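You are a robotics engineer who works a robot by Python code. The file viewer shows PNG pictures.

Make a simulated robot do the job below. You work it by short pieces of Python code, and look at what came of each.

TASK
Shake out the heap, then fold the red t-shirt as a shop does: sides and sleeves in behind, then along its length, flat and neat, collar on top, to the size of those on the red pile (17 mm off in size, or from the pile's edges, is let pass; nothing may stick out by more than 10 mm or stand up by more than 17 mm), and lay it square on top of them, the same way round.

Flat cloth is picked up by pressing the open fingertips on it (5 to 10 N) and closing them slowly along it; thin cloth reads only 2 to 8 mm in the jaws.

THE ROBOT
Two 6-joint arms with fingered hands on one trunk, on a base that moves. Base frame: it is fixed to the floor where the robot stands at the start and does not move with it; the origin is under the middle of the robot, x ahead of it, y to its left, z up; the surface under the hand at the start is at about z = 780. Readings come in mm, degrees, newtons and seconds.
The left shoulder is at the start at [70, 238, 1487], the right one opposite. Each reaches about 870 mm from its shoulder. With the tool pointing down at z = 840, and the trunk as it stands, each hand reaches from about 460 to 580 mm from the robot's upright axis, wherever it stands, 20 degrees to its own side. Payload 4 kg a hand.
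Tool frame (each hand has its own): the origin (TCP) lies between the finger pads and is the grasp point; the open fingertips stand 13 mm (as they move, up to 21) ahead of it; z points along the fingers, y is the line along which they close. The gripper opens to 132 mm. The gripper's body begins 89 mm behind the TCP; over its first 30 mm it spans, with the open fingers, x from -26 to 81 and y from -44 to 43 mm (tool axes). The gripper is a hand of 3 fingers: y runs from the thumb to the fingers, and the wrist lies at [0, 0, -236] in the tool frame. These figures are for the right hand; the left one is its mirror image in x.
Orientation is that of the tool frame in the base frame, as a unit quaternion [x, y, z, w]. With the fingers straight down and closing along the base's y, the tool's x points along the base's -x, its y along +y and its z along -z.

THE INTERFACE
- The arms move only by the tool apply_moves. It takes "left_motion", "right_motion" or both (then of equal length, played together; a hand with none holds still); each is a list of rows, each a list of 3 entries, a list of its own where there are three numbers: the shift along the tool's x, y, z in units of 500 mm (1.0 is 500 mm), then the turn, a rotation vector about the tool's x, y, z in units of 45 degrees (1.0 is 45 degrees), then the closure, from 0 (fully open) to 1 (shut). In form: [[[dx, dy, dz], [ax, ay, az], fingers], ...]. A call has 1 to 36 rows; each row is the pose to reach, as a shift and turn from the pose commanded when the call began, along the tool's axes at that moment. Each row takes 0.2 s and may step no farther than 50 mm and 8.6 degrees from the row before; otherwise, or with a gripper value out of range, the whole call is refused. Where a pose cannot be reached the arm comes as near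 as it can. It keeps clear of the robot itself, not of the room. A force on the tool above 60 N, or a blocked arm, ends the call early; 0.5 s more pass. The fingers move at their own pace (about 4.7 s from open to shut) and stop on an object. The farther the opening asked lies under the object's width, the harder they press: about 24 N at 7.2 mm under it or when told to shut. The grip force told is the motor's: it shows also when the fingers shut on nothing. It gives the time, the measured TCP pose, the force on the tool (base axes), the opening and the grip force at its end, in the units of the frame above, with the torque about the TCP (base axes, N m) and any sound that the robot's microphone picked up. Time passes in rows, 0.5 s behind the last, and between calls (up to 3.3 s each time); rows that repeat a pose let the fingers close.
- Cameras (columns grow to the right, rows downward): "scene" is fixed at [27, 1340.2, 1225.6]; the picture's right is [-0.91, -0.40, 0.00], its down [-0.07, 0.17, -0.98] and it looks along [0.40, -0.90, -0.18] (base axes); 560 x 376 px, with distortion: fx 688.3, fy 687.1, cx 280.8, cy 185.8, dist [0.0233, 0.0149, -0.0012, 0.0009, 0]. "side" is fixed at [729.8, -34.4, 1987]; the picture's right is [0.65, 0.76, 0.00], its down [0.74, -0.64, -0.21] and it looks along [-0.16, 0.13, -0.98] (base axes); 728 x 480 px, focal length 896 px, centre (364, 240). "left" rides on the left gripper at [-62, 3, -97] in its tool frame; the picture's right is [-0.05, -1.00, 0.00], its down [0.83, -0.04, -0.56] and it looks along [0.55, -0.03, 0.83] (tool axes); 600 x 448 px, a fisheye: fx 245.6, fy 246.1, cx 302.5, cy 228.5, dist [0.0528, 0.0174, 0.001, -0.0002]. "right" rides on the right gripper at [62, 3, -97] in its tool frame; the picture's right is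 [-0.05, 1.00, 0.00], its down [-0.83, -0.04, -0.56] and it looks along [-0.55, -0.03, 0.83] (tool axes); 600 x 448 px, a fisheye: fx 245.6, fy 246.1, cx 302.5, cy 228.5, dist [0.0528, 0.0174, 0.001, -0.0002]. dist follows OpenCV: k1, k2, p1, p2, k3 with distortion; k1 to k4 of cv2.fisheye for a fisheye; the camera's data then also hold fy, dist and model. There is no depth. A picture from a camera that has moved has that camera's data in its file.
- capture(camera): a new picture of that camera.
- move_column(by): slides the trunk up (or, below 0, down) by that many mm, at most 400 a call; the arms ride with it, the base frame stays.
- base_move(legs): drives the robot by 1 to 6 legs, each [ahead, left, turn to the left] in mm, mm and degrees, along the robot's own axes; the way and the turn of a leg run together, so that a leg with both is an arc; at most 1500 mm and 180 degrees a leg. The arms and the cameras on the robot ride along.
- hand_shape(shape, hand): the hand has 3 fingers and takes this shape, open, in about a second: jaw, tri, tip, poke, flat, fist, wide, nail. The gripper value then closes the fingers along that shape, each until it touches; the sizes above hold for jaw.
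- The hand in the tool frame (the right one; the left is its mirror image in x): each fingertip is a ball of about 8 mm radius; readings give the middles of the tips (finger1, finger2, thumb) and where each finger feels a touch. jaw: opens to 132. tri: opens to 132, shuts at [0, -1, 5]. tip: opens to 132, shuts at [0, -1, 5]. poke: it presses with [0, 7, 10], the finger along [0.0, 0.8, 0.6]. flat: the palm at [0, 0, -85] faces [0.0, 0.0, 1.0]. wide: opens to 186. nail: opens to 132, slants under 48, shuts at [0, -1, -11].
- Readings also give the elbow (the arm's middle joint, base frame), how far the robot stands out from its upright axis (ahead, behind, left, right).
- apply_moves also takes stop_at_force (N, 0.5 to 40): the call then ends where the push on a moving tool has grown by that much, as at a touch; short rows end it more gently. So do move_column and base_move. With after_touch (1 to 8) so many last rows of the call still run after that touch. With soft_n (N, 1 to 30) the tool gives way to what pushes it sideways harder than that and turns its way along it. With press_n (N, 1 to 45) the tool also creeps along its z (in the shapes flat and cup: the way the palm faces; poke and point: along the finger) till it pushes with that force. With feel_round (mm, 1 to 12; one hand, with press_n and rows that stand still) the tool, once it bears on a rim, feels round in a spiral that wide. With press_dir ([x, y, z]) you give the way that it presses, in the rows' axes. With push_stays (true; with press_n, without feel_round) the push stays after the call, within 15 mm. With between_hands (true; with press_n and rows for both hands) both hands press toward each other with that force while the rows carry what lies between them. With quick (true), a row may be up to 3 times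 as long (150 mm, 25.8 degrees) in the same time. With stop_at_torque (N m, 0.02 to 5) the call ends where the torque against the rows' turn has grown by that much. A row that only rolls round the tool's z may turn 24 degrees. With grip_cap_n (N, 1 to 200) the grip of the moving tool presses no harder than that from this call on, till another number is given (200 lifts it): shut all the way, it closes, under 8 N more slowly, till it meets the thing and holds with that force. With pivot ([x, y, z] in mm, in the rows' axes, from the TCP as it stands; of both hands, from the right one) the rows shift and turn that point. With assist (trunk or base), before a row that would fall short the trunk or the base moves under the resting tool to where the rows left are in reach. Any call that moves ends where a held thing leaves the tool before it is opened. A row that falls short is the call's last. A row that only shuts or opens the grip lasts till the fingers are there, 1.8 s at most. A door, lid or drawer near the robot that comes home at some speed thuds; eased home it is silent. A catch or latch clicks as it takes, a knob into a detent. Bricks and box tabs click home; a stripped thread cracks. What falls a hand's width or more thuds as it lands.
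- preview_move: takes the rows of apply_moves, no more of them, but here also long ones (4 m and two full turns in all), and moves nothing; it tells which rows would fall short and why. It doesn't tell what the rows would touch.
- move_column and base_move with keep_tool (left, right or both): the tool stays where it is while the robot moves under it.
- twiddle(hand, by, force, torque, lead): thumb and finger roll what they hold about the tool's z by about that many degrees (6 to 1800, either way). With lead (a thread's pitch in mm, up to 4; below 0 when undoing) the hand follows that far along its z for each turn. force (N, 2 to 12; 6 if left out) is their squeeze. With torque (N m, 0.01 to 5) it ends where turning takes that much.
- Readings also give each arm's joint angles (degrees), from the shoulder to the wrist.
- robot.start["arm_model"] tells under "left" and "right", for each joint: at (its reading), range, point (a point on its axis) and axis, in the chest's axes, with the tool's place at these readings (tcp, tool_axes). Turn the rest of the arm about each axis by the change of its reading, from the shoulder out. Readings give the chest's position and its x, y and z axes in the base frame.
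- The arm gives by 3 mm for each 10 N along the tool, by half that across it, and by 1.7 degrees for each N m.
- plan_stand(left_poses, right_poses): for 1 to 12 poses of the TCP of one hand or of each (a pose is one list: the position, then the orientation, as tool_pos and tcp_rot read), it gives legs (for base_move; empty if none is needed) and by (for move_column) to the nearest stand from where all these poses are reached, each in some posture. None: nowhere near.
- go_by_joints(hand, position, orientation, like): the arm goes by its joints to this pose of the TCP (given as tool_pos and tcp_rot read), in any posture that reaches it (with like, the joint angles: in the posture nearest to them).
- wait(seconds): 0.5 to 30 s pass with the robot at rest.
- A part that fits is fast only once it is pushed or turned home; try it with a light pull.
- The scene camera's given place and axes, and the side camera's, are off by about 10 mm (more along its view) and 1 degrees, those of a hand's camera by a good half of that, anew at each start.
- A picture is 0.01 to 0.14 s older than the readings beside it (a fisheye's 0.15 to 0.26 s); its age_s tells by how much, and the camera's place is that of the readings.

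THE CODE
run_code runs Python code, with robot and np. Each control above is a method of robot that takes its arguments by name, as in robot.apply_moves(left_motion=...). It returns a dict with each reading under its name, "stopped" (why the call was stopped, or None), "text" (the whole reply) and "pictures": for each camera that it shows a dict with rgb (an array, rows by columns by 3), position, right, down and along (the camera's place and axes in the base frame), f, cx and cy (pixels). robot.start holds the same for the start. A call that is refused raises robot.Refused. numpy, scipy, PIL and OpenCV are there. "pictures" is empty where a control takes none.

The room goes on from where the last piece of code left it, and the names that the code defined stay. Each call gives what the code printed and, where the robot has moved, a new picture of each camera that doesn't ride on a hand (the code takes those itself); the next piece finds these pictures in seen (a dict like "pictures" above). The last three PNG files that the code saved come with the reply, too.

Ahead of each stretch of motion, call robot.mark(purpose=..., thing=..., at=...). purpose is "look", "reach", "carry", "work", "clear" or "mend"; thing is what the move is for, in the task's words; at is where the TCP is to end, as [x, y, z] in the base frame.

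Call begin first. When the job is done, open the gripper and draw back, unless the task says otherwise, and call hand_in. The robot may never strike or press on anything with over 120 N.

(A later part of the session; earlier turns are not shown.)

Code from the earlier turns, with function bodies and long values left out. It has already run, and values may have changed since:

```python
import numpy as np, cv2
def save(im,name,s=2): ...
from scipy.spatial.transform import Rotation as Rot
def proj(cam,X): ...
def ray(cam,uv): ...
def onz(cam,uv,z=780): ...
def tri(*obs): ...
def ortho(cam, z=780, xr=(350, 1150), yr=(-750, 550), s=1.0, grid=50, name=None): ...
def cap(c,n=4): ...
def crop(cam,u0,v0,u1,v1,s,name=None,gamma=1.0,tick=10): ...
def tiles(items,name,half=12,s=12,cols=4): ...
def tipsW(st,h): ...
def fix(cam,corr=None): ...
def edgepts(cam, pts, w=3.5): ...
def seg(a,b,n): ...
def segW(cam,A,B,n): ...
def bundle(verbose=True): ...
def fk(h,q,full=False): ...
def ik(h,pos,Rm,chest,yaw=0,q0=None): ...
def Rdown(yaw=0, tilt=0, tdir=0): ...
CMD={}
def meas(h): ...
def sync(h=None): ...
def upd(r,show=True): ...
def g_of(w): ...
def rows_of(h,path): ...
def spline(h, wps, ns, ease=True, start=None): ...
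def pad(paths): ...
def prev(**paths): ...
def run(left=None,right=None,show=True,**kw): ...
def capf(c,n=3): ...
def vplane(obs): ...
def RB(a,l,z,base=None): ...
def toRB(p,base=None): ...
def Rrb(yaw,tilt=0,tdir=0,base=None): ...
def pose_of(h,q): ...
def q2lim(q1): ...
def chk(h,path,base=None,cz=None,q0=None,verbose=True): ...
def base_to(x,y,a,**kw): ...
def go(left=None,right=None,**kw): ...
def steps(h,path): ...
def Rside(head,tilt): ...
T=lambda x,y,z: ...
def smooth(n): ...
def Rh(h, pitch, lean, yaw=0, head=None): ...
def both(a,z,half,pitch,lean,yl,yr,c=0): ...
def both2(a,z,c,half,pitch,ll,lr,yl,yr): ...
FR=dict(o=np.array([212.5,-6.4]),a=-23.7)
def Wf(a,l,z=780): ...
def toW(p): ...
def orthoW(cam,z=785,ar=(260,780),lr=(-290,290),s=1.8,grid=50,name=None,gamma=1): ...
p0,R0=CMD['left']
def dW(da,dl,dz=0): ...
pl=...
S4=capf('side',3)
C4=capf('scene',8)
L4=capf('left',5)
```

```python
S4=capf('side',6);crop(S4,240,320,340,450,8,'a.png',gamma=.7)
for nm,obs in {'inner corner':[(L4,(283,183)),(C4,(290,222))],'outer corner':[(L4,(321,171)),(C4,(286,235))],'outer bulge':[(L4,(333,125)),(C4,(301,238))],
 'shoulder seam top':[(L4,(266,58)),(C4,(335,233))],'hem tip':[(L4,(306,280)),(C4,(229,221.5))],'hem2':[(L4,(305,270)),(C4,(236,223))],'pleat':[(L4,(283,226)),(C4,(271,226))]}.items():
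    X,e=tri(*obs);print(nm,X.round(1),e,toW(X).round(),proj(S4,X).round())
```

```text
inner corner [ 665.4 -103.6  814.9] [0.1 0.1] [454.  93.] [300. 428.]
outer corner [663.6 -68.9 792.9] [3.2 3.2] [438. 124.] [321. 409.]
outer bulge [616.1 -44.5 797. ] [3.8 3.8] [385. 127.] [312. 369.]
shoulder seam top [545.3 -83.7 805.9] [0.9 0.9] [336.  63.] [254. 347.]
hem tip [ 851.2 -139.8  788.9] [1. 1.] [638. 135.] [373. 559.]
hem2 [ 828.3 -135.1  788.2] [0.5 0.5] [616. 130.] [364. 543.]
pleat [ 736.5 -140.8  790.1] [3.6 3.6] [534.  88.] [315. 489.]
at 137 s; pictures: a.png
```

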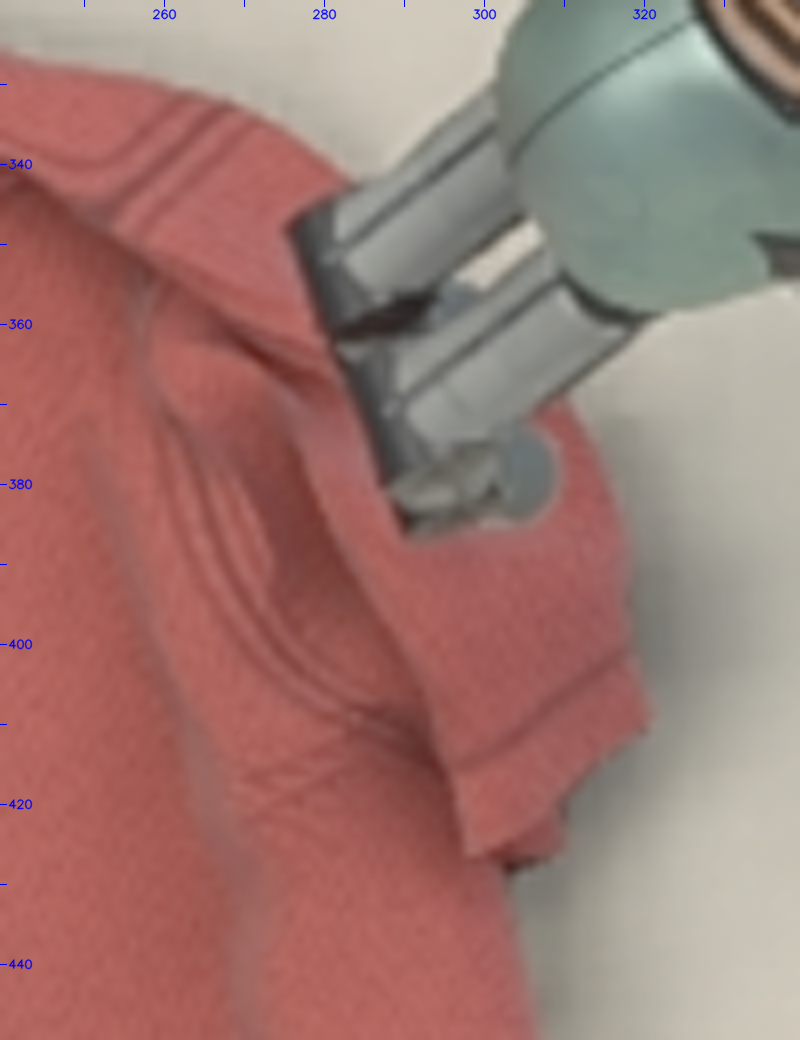

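```python
def Rw(yh,tilt=0,tdir=None):
    # work-frame heading yh of the closing line (thumb -> fingers); tilt toward tdir (default: toward the fingers' side, so the thumb is low)
    return Rdown(yh-90+FR['a'],tilt,(yh if tdir is None else tdir)+FR['a'])
def tipw(p,Rm,w): return np.array(p)+np.array([[-12,w/2+8,4.5],[12,w/2+8,4.5],[0,-w/2-9,3.6]])@Rm.T
robot.mark(purpose='reach',thing='red t-shirt (left sleeve)',at=Wf(420,121,799).tolist())
sync('left')
Rg=Rw(-90,30)
pl=spline('left',[(Wf(420,138,845),Rg,g_of(28)),(Wf(420,123,804),Rg,g_of(28))],[5,5])
pl+=[(Wf(420,l,z),Rg,g_of(w)) for l,z,w in [(122,803,22),(121,801.5,16),(120,800,10),(120,799,4),(120,798.5,0),(120,798.5,0)]]
print(tipw(*pl[9][:2],28).round(1));chk('left',pl);print(steps('left',pl))
r=go(left=pl)
L4=capf('left',2);save(L4['rgb'],'b.png')
```

```text
[[627.  -77.3 811.1]
 [648.9 -86.9 811.1]
 [653.8 -46.  789.4]]
left maxerr 0.0 body margin 6.6 qmin [-11, -3, 0, 52, 15, -83, -105] qmax [10, 2, 0, 103, 33, -66, -87]
(26.4, 4.0)
t 140.3 stopped: None base [212.5, -6.4, -23.7] chest [212.3, -4.8, 1486.9]
  left [645.3, -64.7, 797.7] F [-1.6, 0.6, 0.3] w 6.5 gf 23.9 q [10, 0, 0, 52, 33, -66, -104]
  right [463.4, -306.1, 817.7] F [-1.2, 0.0, 0.0] w 6.2 gf 23.7 q [-28, -5, 0, 84, 23, -17, -31]
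at 140 s; pictures: scene, side, b.png
```

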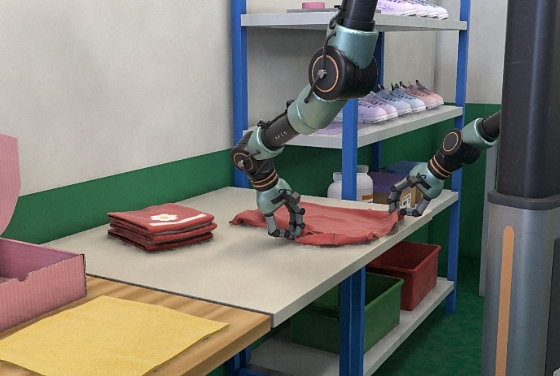

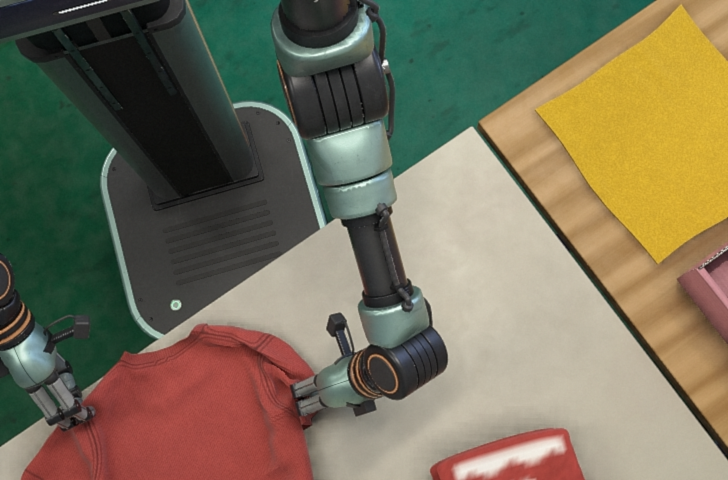

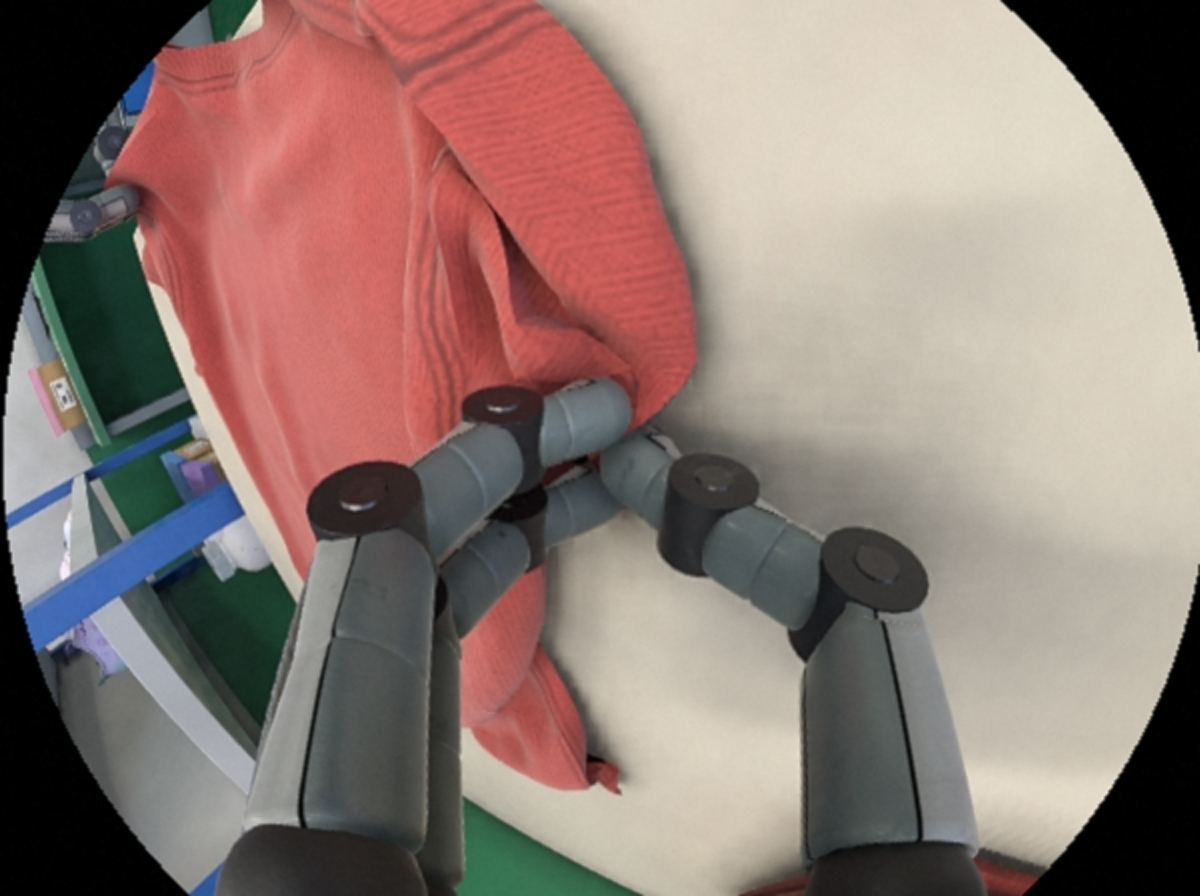

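```python
robot.mark(purpose='work',thing='red t-shirt (pull the left sleeve flat)',at=Wf(396,165,801).tolist())
pl=spline('left',[(Wf(410,145,815),Rw(-65,30),1),(Wf(396,166,803),Rw(-40,30),1)],[4,5])
chk('left',pl);print(steps('left',pl))
r=go(left=pl)
C4=capf('scene',3);S4=capf('side',3);L4=capf('left',2);crop(C4,190,150,430,280,6,'c.png',gamma=.8)
orthoW(S4,z=790,ar=(260,620),lr=(-320,260),s=2.2,name='a.png');save(L4['rgb'],'b.png')
```

```text
left maxerr 0.0 body margin 9.9 qmin [-12, 0, 0, 54, 28, -66, -103] qmax [9, 2, 0, 77, 35, -45, -56]
(10.5, 8.0)
t 142.6 stopped: None base [212.6, -6.4, -23.7] chest [211.6, -4.6, 1486.9]
  left [641.4, -12.9, 802.8] F [-1.1, 0.5, 0.1] w 5.5 gf 23.9 q [-12, 0, 0, 78, 27, -45, -56]
  right [463.1, -306.0, 817.9] F [-1.3, 0.0, 0.0] w 6.2 gf 24.0 q [-28, -5, 0, 84, 23, -17, -31]
at 143 s; pictures: scene, side, c.png, a.png, b.png
```

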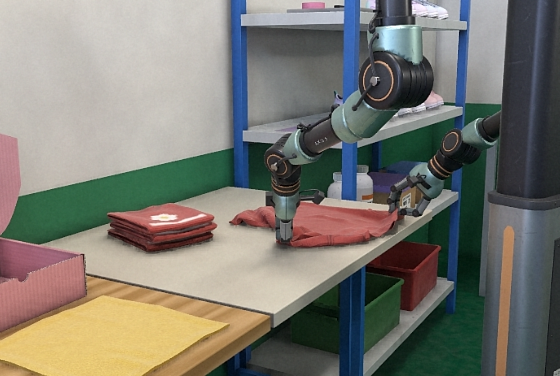

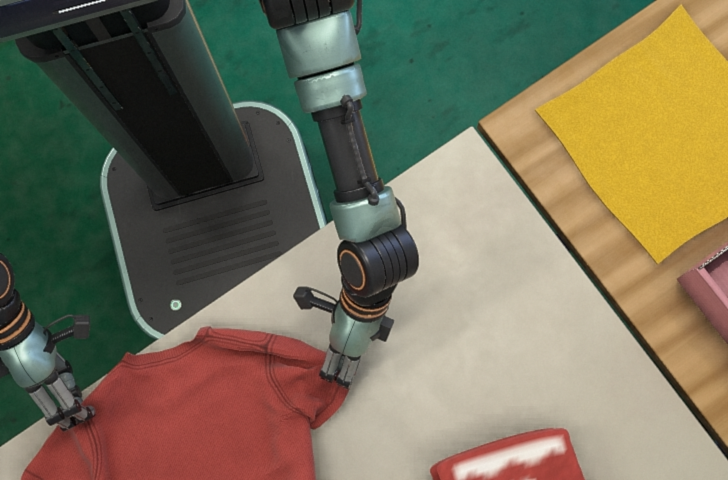

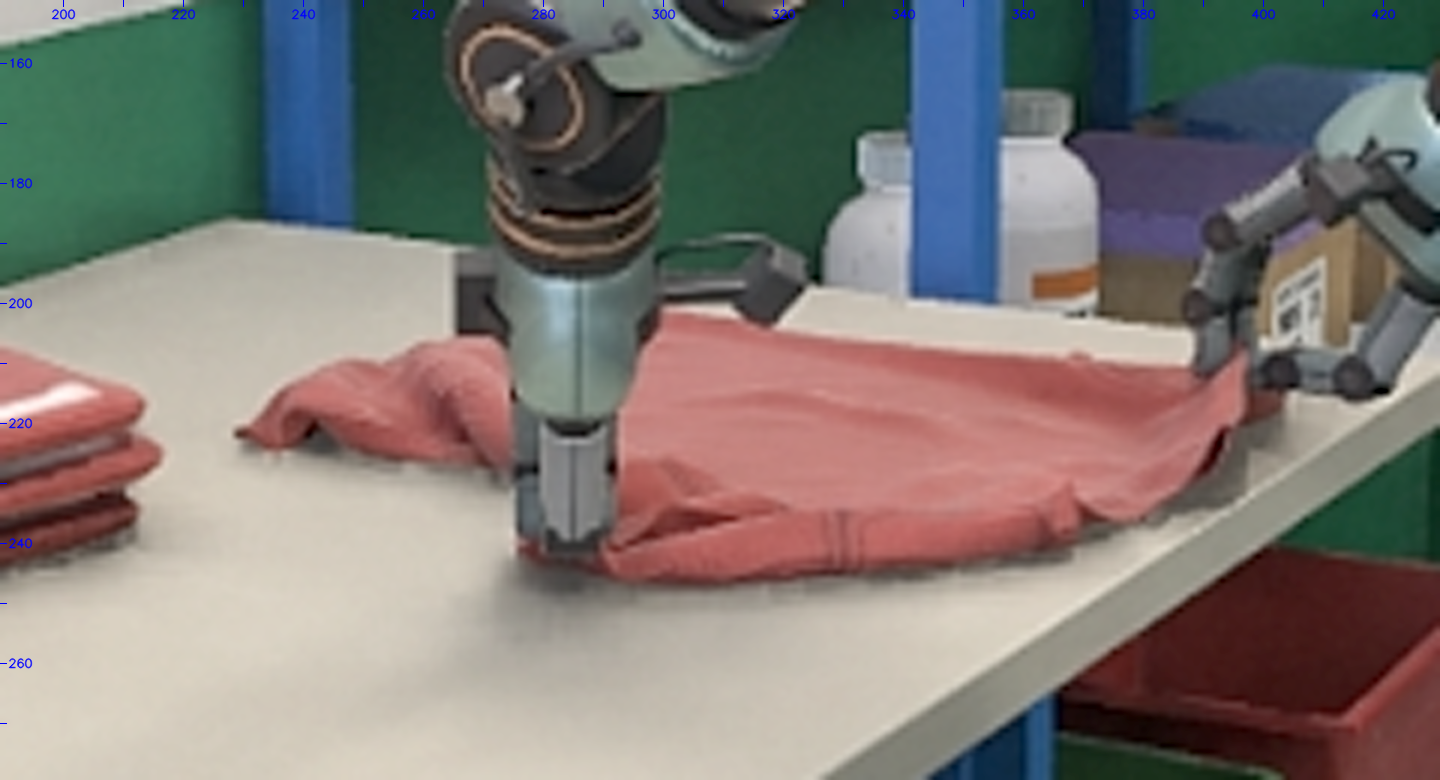

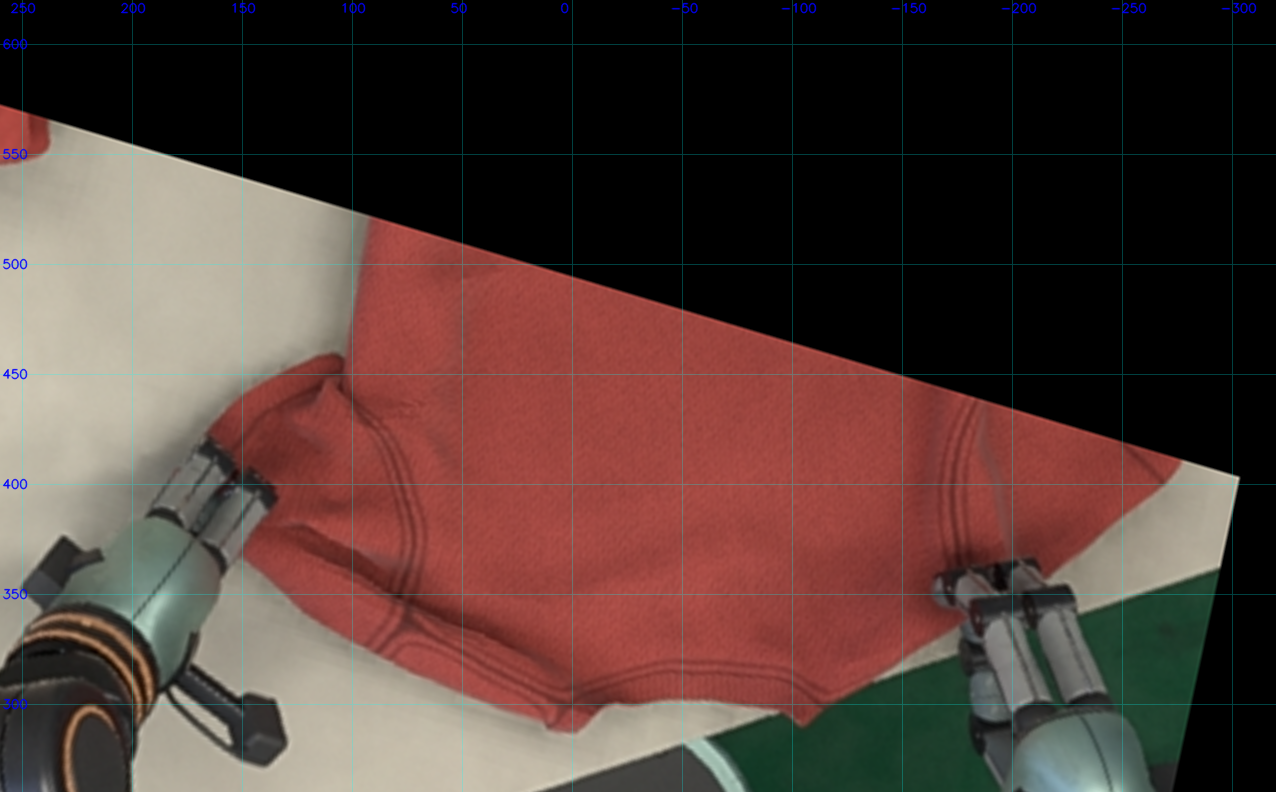

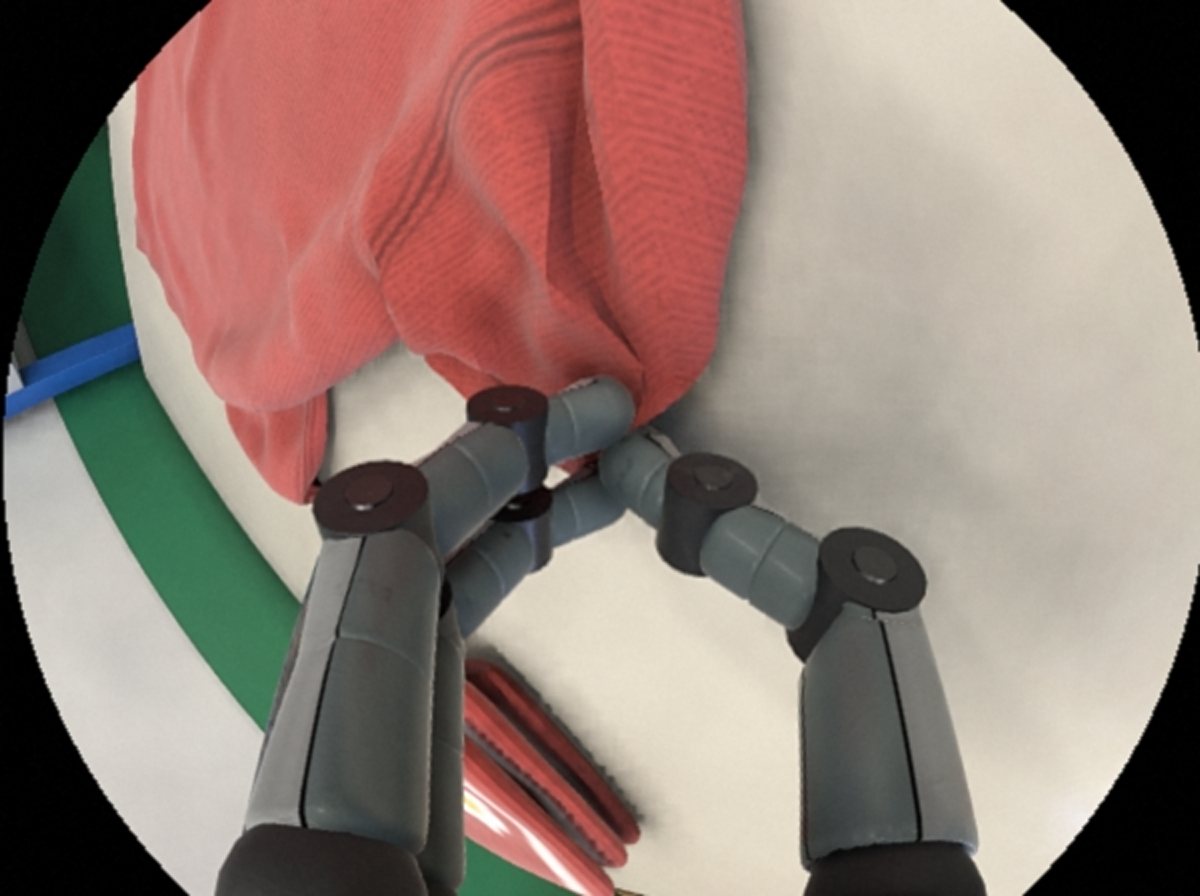

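```python
Rg=Rw(-36,30)
pl=spline('left',[(Wf(386,176,801),Rg,1)],[3])
pl+=[(Wf(386-d*.8,176+d*.6,z),Rg,g_of(w)) for d,z,w in [(0,801,8),(2,802,14),(5,803.5,20),(9,805,24)]]
r=go(left=pl,show=False)
robot.mark(purpose='reach',thing='red t-shirt (left hem corner)',at=Wf(625,128,799).tolist())
pl=spline('left',[(Wf(366,192,825),Rg,g_of(28)),(Wf(450,175,890),Rw(-65,28,-50),g_of(32)),(Wf(560,150,885),Rw(-88,28,-55),g_of(32))],[3,5,5])
chk('left',pl);print(steps('left',pl))
r=go(left=pl)
C4=capf('scene',3);S4=capf('side',3);L4=capf('left',3);save(L4['rgb'],'c.png')
orthoW(S4,z=790,ar=(260,620),lr=(-320,260),s=2.2,name='a.png');orthoW(L4,z=790,ar=(420,780),lr=(-100,260),s=2.5,name='b.png')
```

```text
left maxerr 0.0 body margin 10.3 qmin [-20, 0, 0, 60, 26, -66, -97] qmax [17, 5, 0, 92, 29, -43, -51]
(31.2, 6.7)
t 147.8 stopped: None base [212.5, -6.4, -23.7] chest [212.3, -4.7, 1486.9]
  left [785.1, -93.4, 883.6] F [-1.0, 0.5, 0.0] w 30.7 gf 0.1 q [17, 0, 0, 60, 26, -63, -96]
  right [463.0, -305.8, 818.0] F [-1.3, 0.0, -0.1] w 6.2 gf 23.9 q [-28, -5, 0, 85, 23, -17, -31]
at 148 s; pictures: scene, side, c.png, a.png, b.png
```

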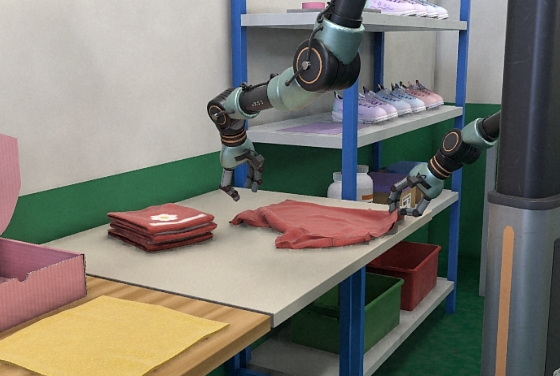

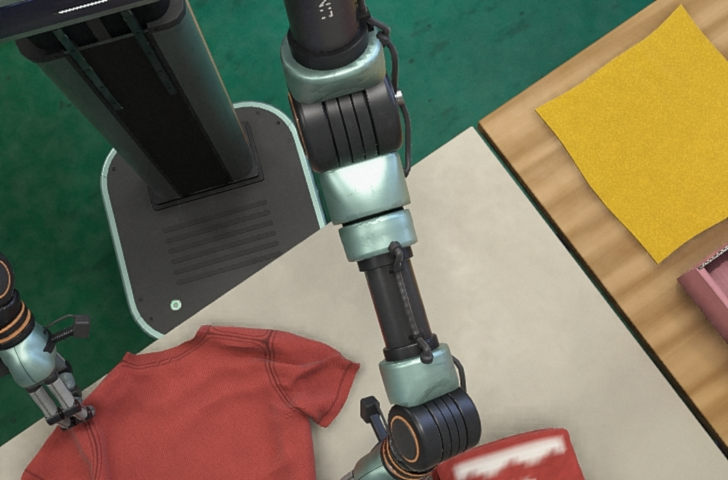

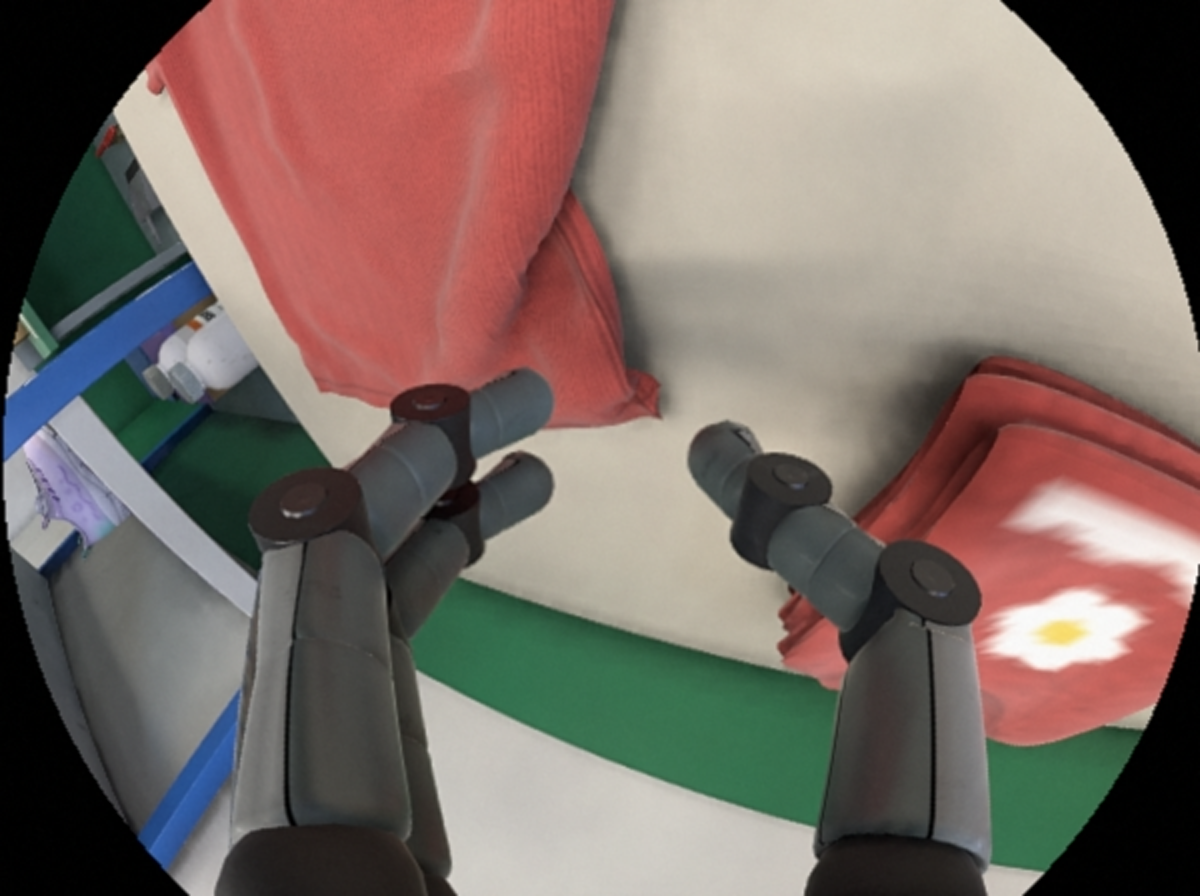

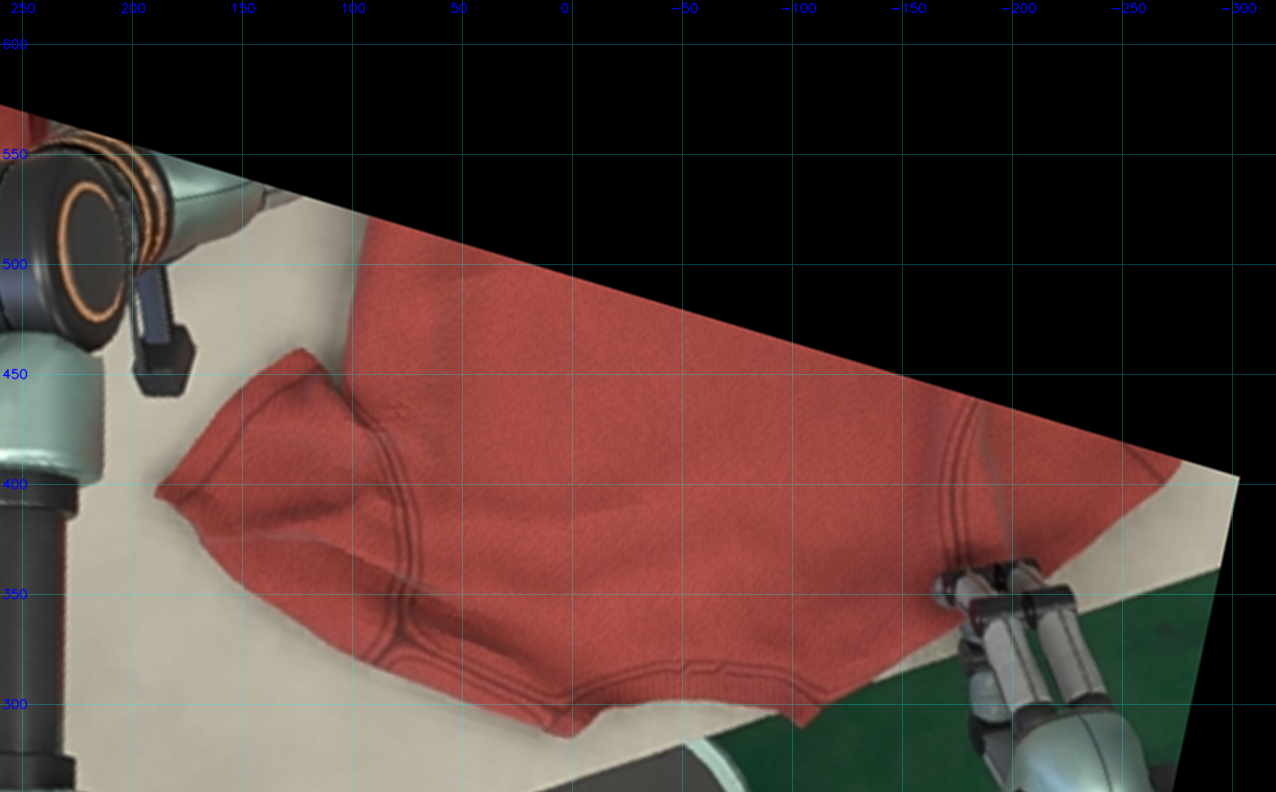

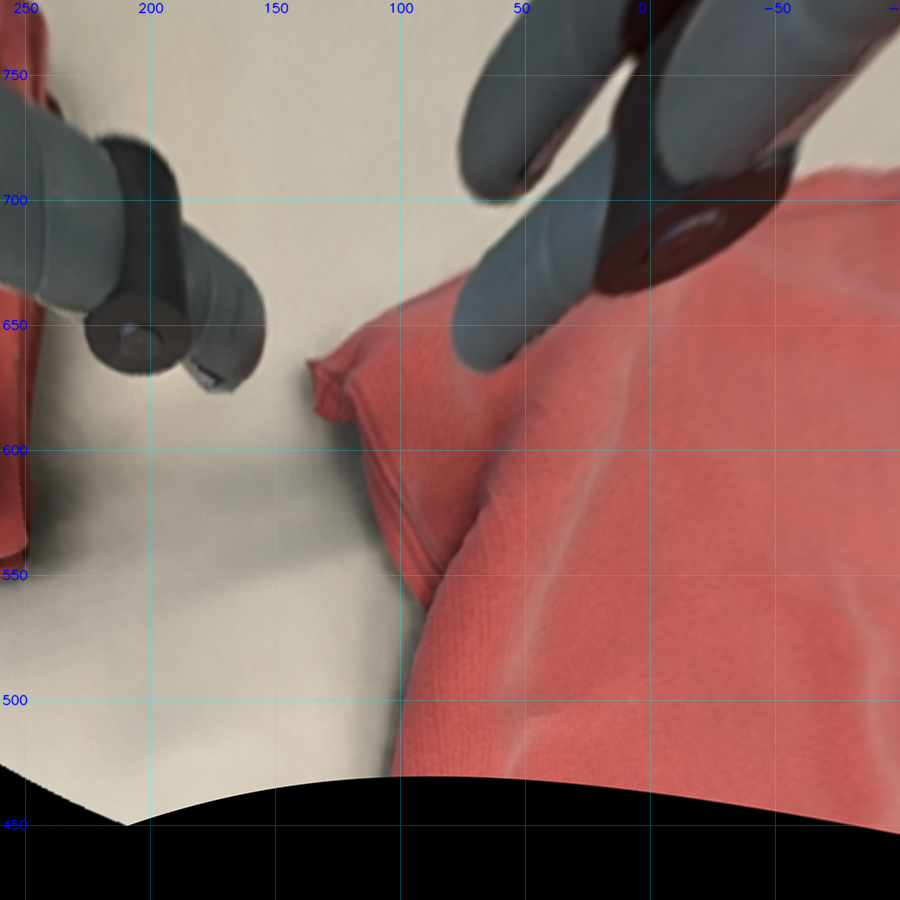

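```python
sync()
def Rwl(yh,scoop,lean=0):
    # closing line heading yh (work frame); scoop>0: thumb low; lean: turn about the closing line, >0 points the fingers toward heading yh+90
    R0=Rot.from_matrix(Rw(yh,scoop)); a=np.radians(yh+FR['a']); ax=np.array([np.cos(a),np.sin(a),0])
    return (Rot.from_rotvec(ax*np.radians(lean))*R0).as_matrix()
print(Rwl(-90,0,20)[:,2].round(2))
for cz in [1330,1290,1250,1210]:
    print(cz)
    chk('left',[(Wf(610,112,800),Rwl(-75,25,12),0),(Wf(672,135,803),Rwl(-83,25,20),0)],cz=cz)
    chk('right',[(*CMD['right'],1)],cz=cz)
crop(L4,240,80,360,230,7,'a.png',gamma=.75)
for nm,obs in {'arch':[(L4,(312,180)),(C4,(240,217))],'tip':[(L4,(331,208)),(C4,(229,221.5))],'h2':[(L4,(329,190)),(C4,(236,223))],'side':[(L4,(305,140)),(C4,(256,224))]}.items():
    X,e=tri(*obs);print(nm,X.round(1),e,toW(X).round())
```

```text
[ 0.31 -0.14 -0.94]
1330
left maxerr 0.0 body margin 6.9 qmin [24, -5, 0, 44, 17, -70, -96] qmax [36, -1, 0, 64, 25, -59, -80]
right maxerr 0.0 body margin -0.7 qmin [-40, -10, 0, 122, 10, -42, -22] qmax [-40, -10, 0, 122, 10, -42, -22]
1290
left maxerr 0.0 body margin 6.3 qmin [23, -5, 0, 55, 16, -77, -92] qmax [34, -1, 0, 72, 23, -68, -77]
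right maxerr 0.0 body margin -3.5 qmin [-42, -13, 0, 130, 8, -48, -24] qmax [-42, -13, 0, 130, 8, -48, -24]
1250
left maxerr 0.0 body margin 6.0 qmin [24, -6, 0, 63, 16, -84, -89] qmax [33, -1, 0, 78, 22, -74, -75]
right maxerr 0.0 body margin -7.4 qmin [-43, -17, 0, 137, 7, -55, -26] qmax [-43, -17, 0, 137, 7, -55, -26]
1210
left maxerr 0.0 body margin 5.9 qmin [25, -6, 0, 69, 15, -90, -86] qmax [34, -2, 0, 83, 21, -81, -73]
right maxerr 0.5 body margin -13.2 qmin [-43, -23, 0, 144, 6, -63, -30] qmax [-43, -23, 0, 144, 6, -63, -30]
arch [ 811.8 -134.2  804.2] [3.6 3.6] [600. 124.]
tip [ 848.2 -134.9  789.9] [0.5 0.5] [634. 138.]
h2 [ 827.2 -131.4  789.3] [1.3 1.3] [613. 133.]
side [ 775.9 -137.8  790.2] [2.8 2.8] [569. 106.]
at 148 s; pictures: a.png
```

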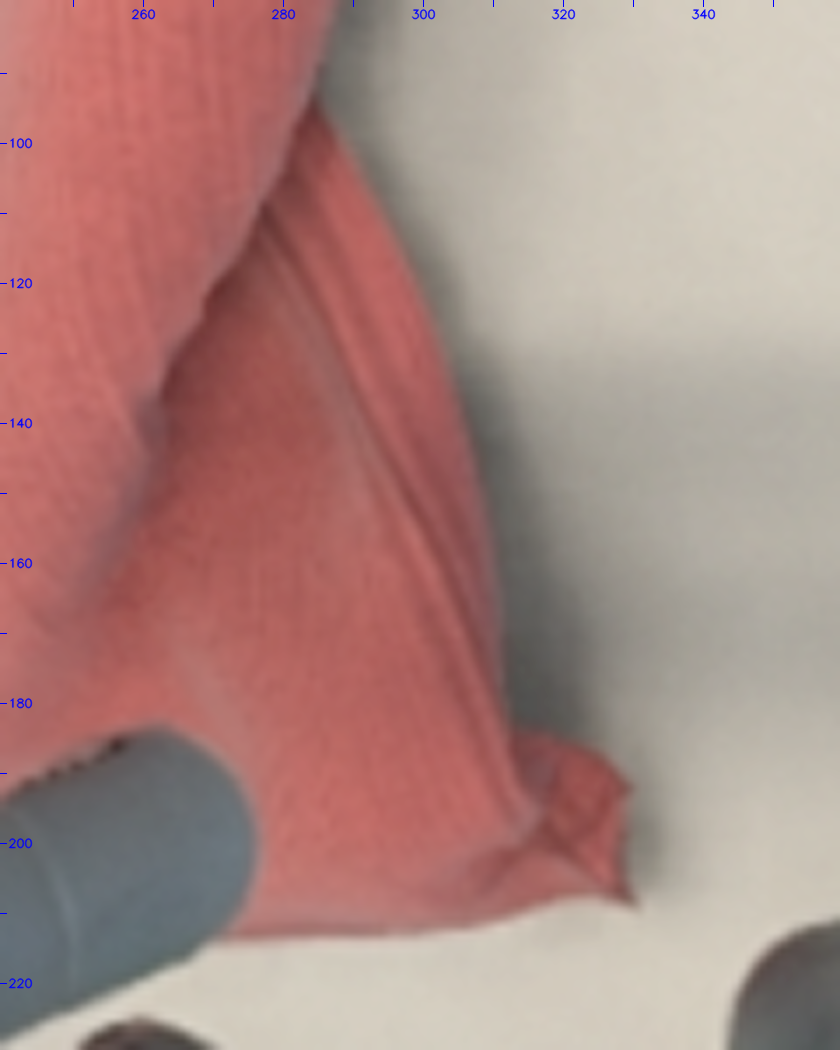

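```python
r=upd(robot.move_column(by=-135,keep_tool='both'));sync()
Rg=Rwl(-68,26,10)
def scoop(a,l,Rg,ws=(34,28,22,16,10,4,0,0),gap=1.0):
    out=[]
    for w in ws:
        t=tipw((0,0,0),Rg,max(w,4)); out.append((Wf(a,l,780+8+gap-t[:,2].min()),Rg,g_of(w)))
    return out
sc=scoop(617,123,Rg); print([round(s[0][2],1) for s in sc])
pl=spline('left',[(sc[0][0]+dW(-8,10,35),Rg,g_of(34)),sc[0]],[4,4])+sc[1:]
chk('left',pl);print(steps('left',pl))
r=go(left=pl)
L4=capf('left',2);save(L4['rgb'],'b.png')
```

```text
t 150.3 stopped: None base [212.5, -6.4, -23.7] chest [212.3, -4.8, 1368.8]
  left [786.0, -93.4, 884.4] F [-1.1, 0.6, -0.1] w 30.7 gf 0.1 q [15, 1, 0, 86, 23, -84, -86]
  right [463.2, -305.9, 818.1] F [-1.1, 0.2, -0.2] w 6.2 gf 24.5 q [-38, -8, 0, 114, 12, -36, -22]
[np.float64(803.4), np.float64(802.1), np.float64(800.8), np.float64(799.5), np.float64(798.2), np.float64(796.9), np.float64(796.9), np.float64(796.9)]
left maxerr 0.0 body margin 8.6 qmin [16, -3, 0, 52, 19, -83, -86] qmax [27, 0, 0, 83, 23, -61, -73]
(24.0, 5.6)
t 153.8 stopped: None base [212.5, -6.4, -23.7] chest [212.5, -5.0, 1368.8]
  left [826.4, -142.4, 796.5] F [-0.8, 0.6, 0.0] w 4.3 gf 23.6 q [27, -3, 0, 52, 19, -61, -76]
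  right [463.3, -306.0, 817.8] F [-1.2, 0.1, 0.0] w 6.2 gf 24.6 q [-38, -8, 0, 114, 12, -36, -22]
at 154 s; pictures: scene, side, b.png
```

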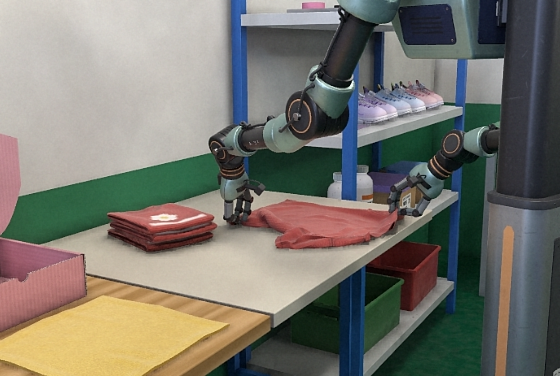

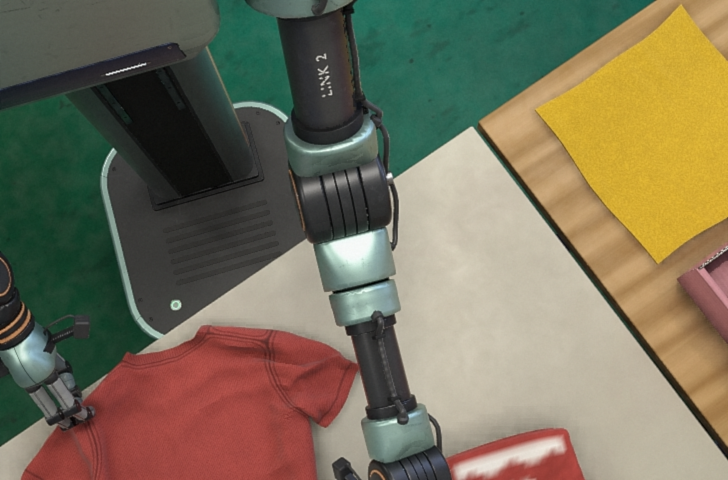

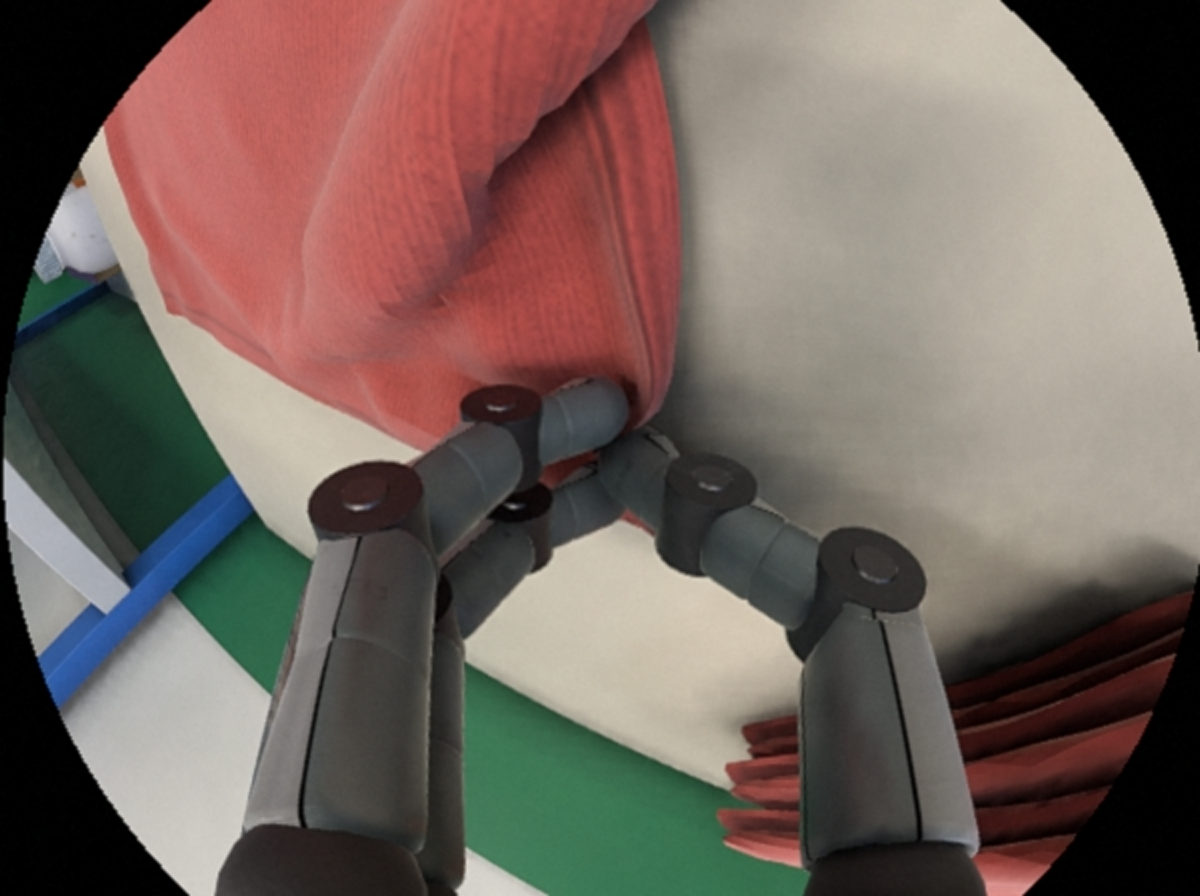

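```python
robot.mark(purpose='work',thing='red t-shirt (pull the left hem corner flat)',at=Wf(672,133,801).tolist())
pl=spline('left',[(Wf(640,132,818),Rwl(-74,25,14),1),(Wf(668,134,808),Rwl(-80,24,22),1)],[4,4])
chk('left',pl);print(steps('left',pl))
r=go(left=pl)
C4=capf('scene',3);S4=capf('side',3);L4=capf('left',2);crop(C4,190,150,430,280,6,'c.png',gamma=.8)
orthoW(S4,z=790,ar=(260,620),lr=(-320,260),s=2.2,name='a.png');save(L4['rgb'],'b.png')
```

```text
left maxerr 0.0 body margin 9.0 qmin [27, -3, 0, 39, 20, -62, -95] qmax [35, -2, 0, 52, 23, -51, -77]
(11.1, 3.3)
t 156.5 stopped: None base [212.5, -6.4, -23.7] chest [212.6, -5.0, 1368.8]
  left [876.6, -152.2, 807.8] F [-1.2, 0.3, -0.2] w 2.9 gf 23.5 q [34, -2, 0, 41, 23, -51, -94]
  right [463.3, -306.0, 817.7] F [-1.1, 0.1, 0.0] w 6.2 gf 24.1 q [-38, -8, 0, 114, 12, -36, -22]
at 157 s; pictures: scene, side, c.png, a.png, b.png
```

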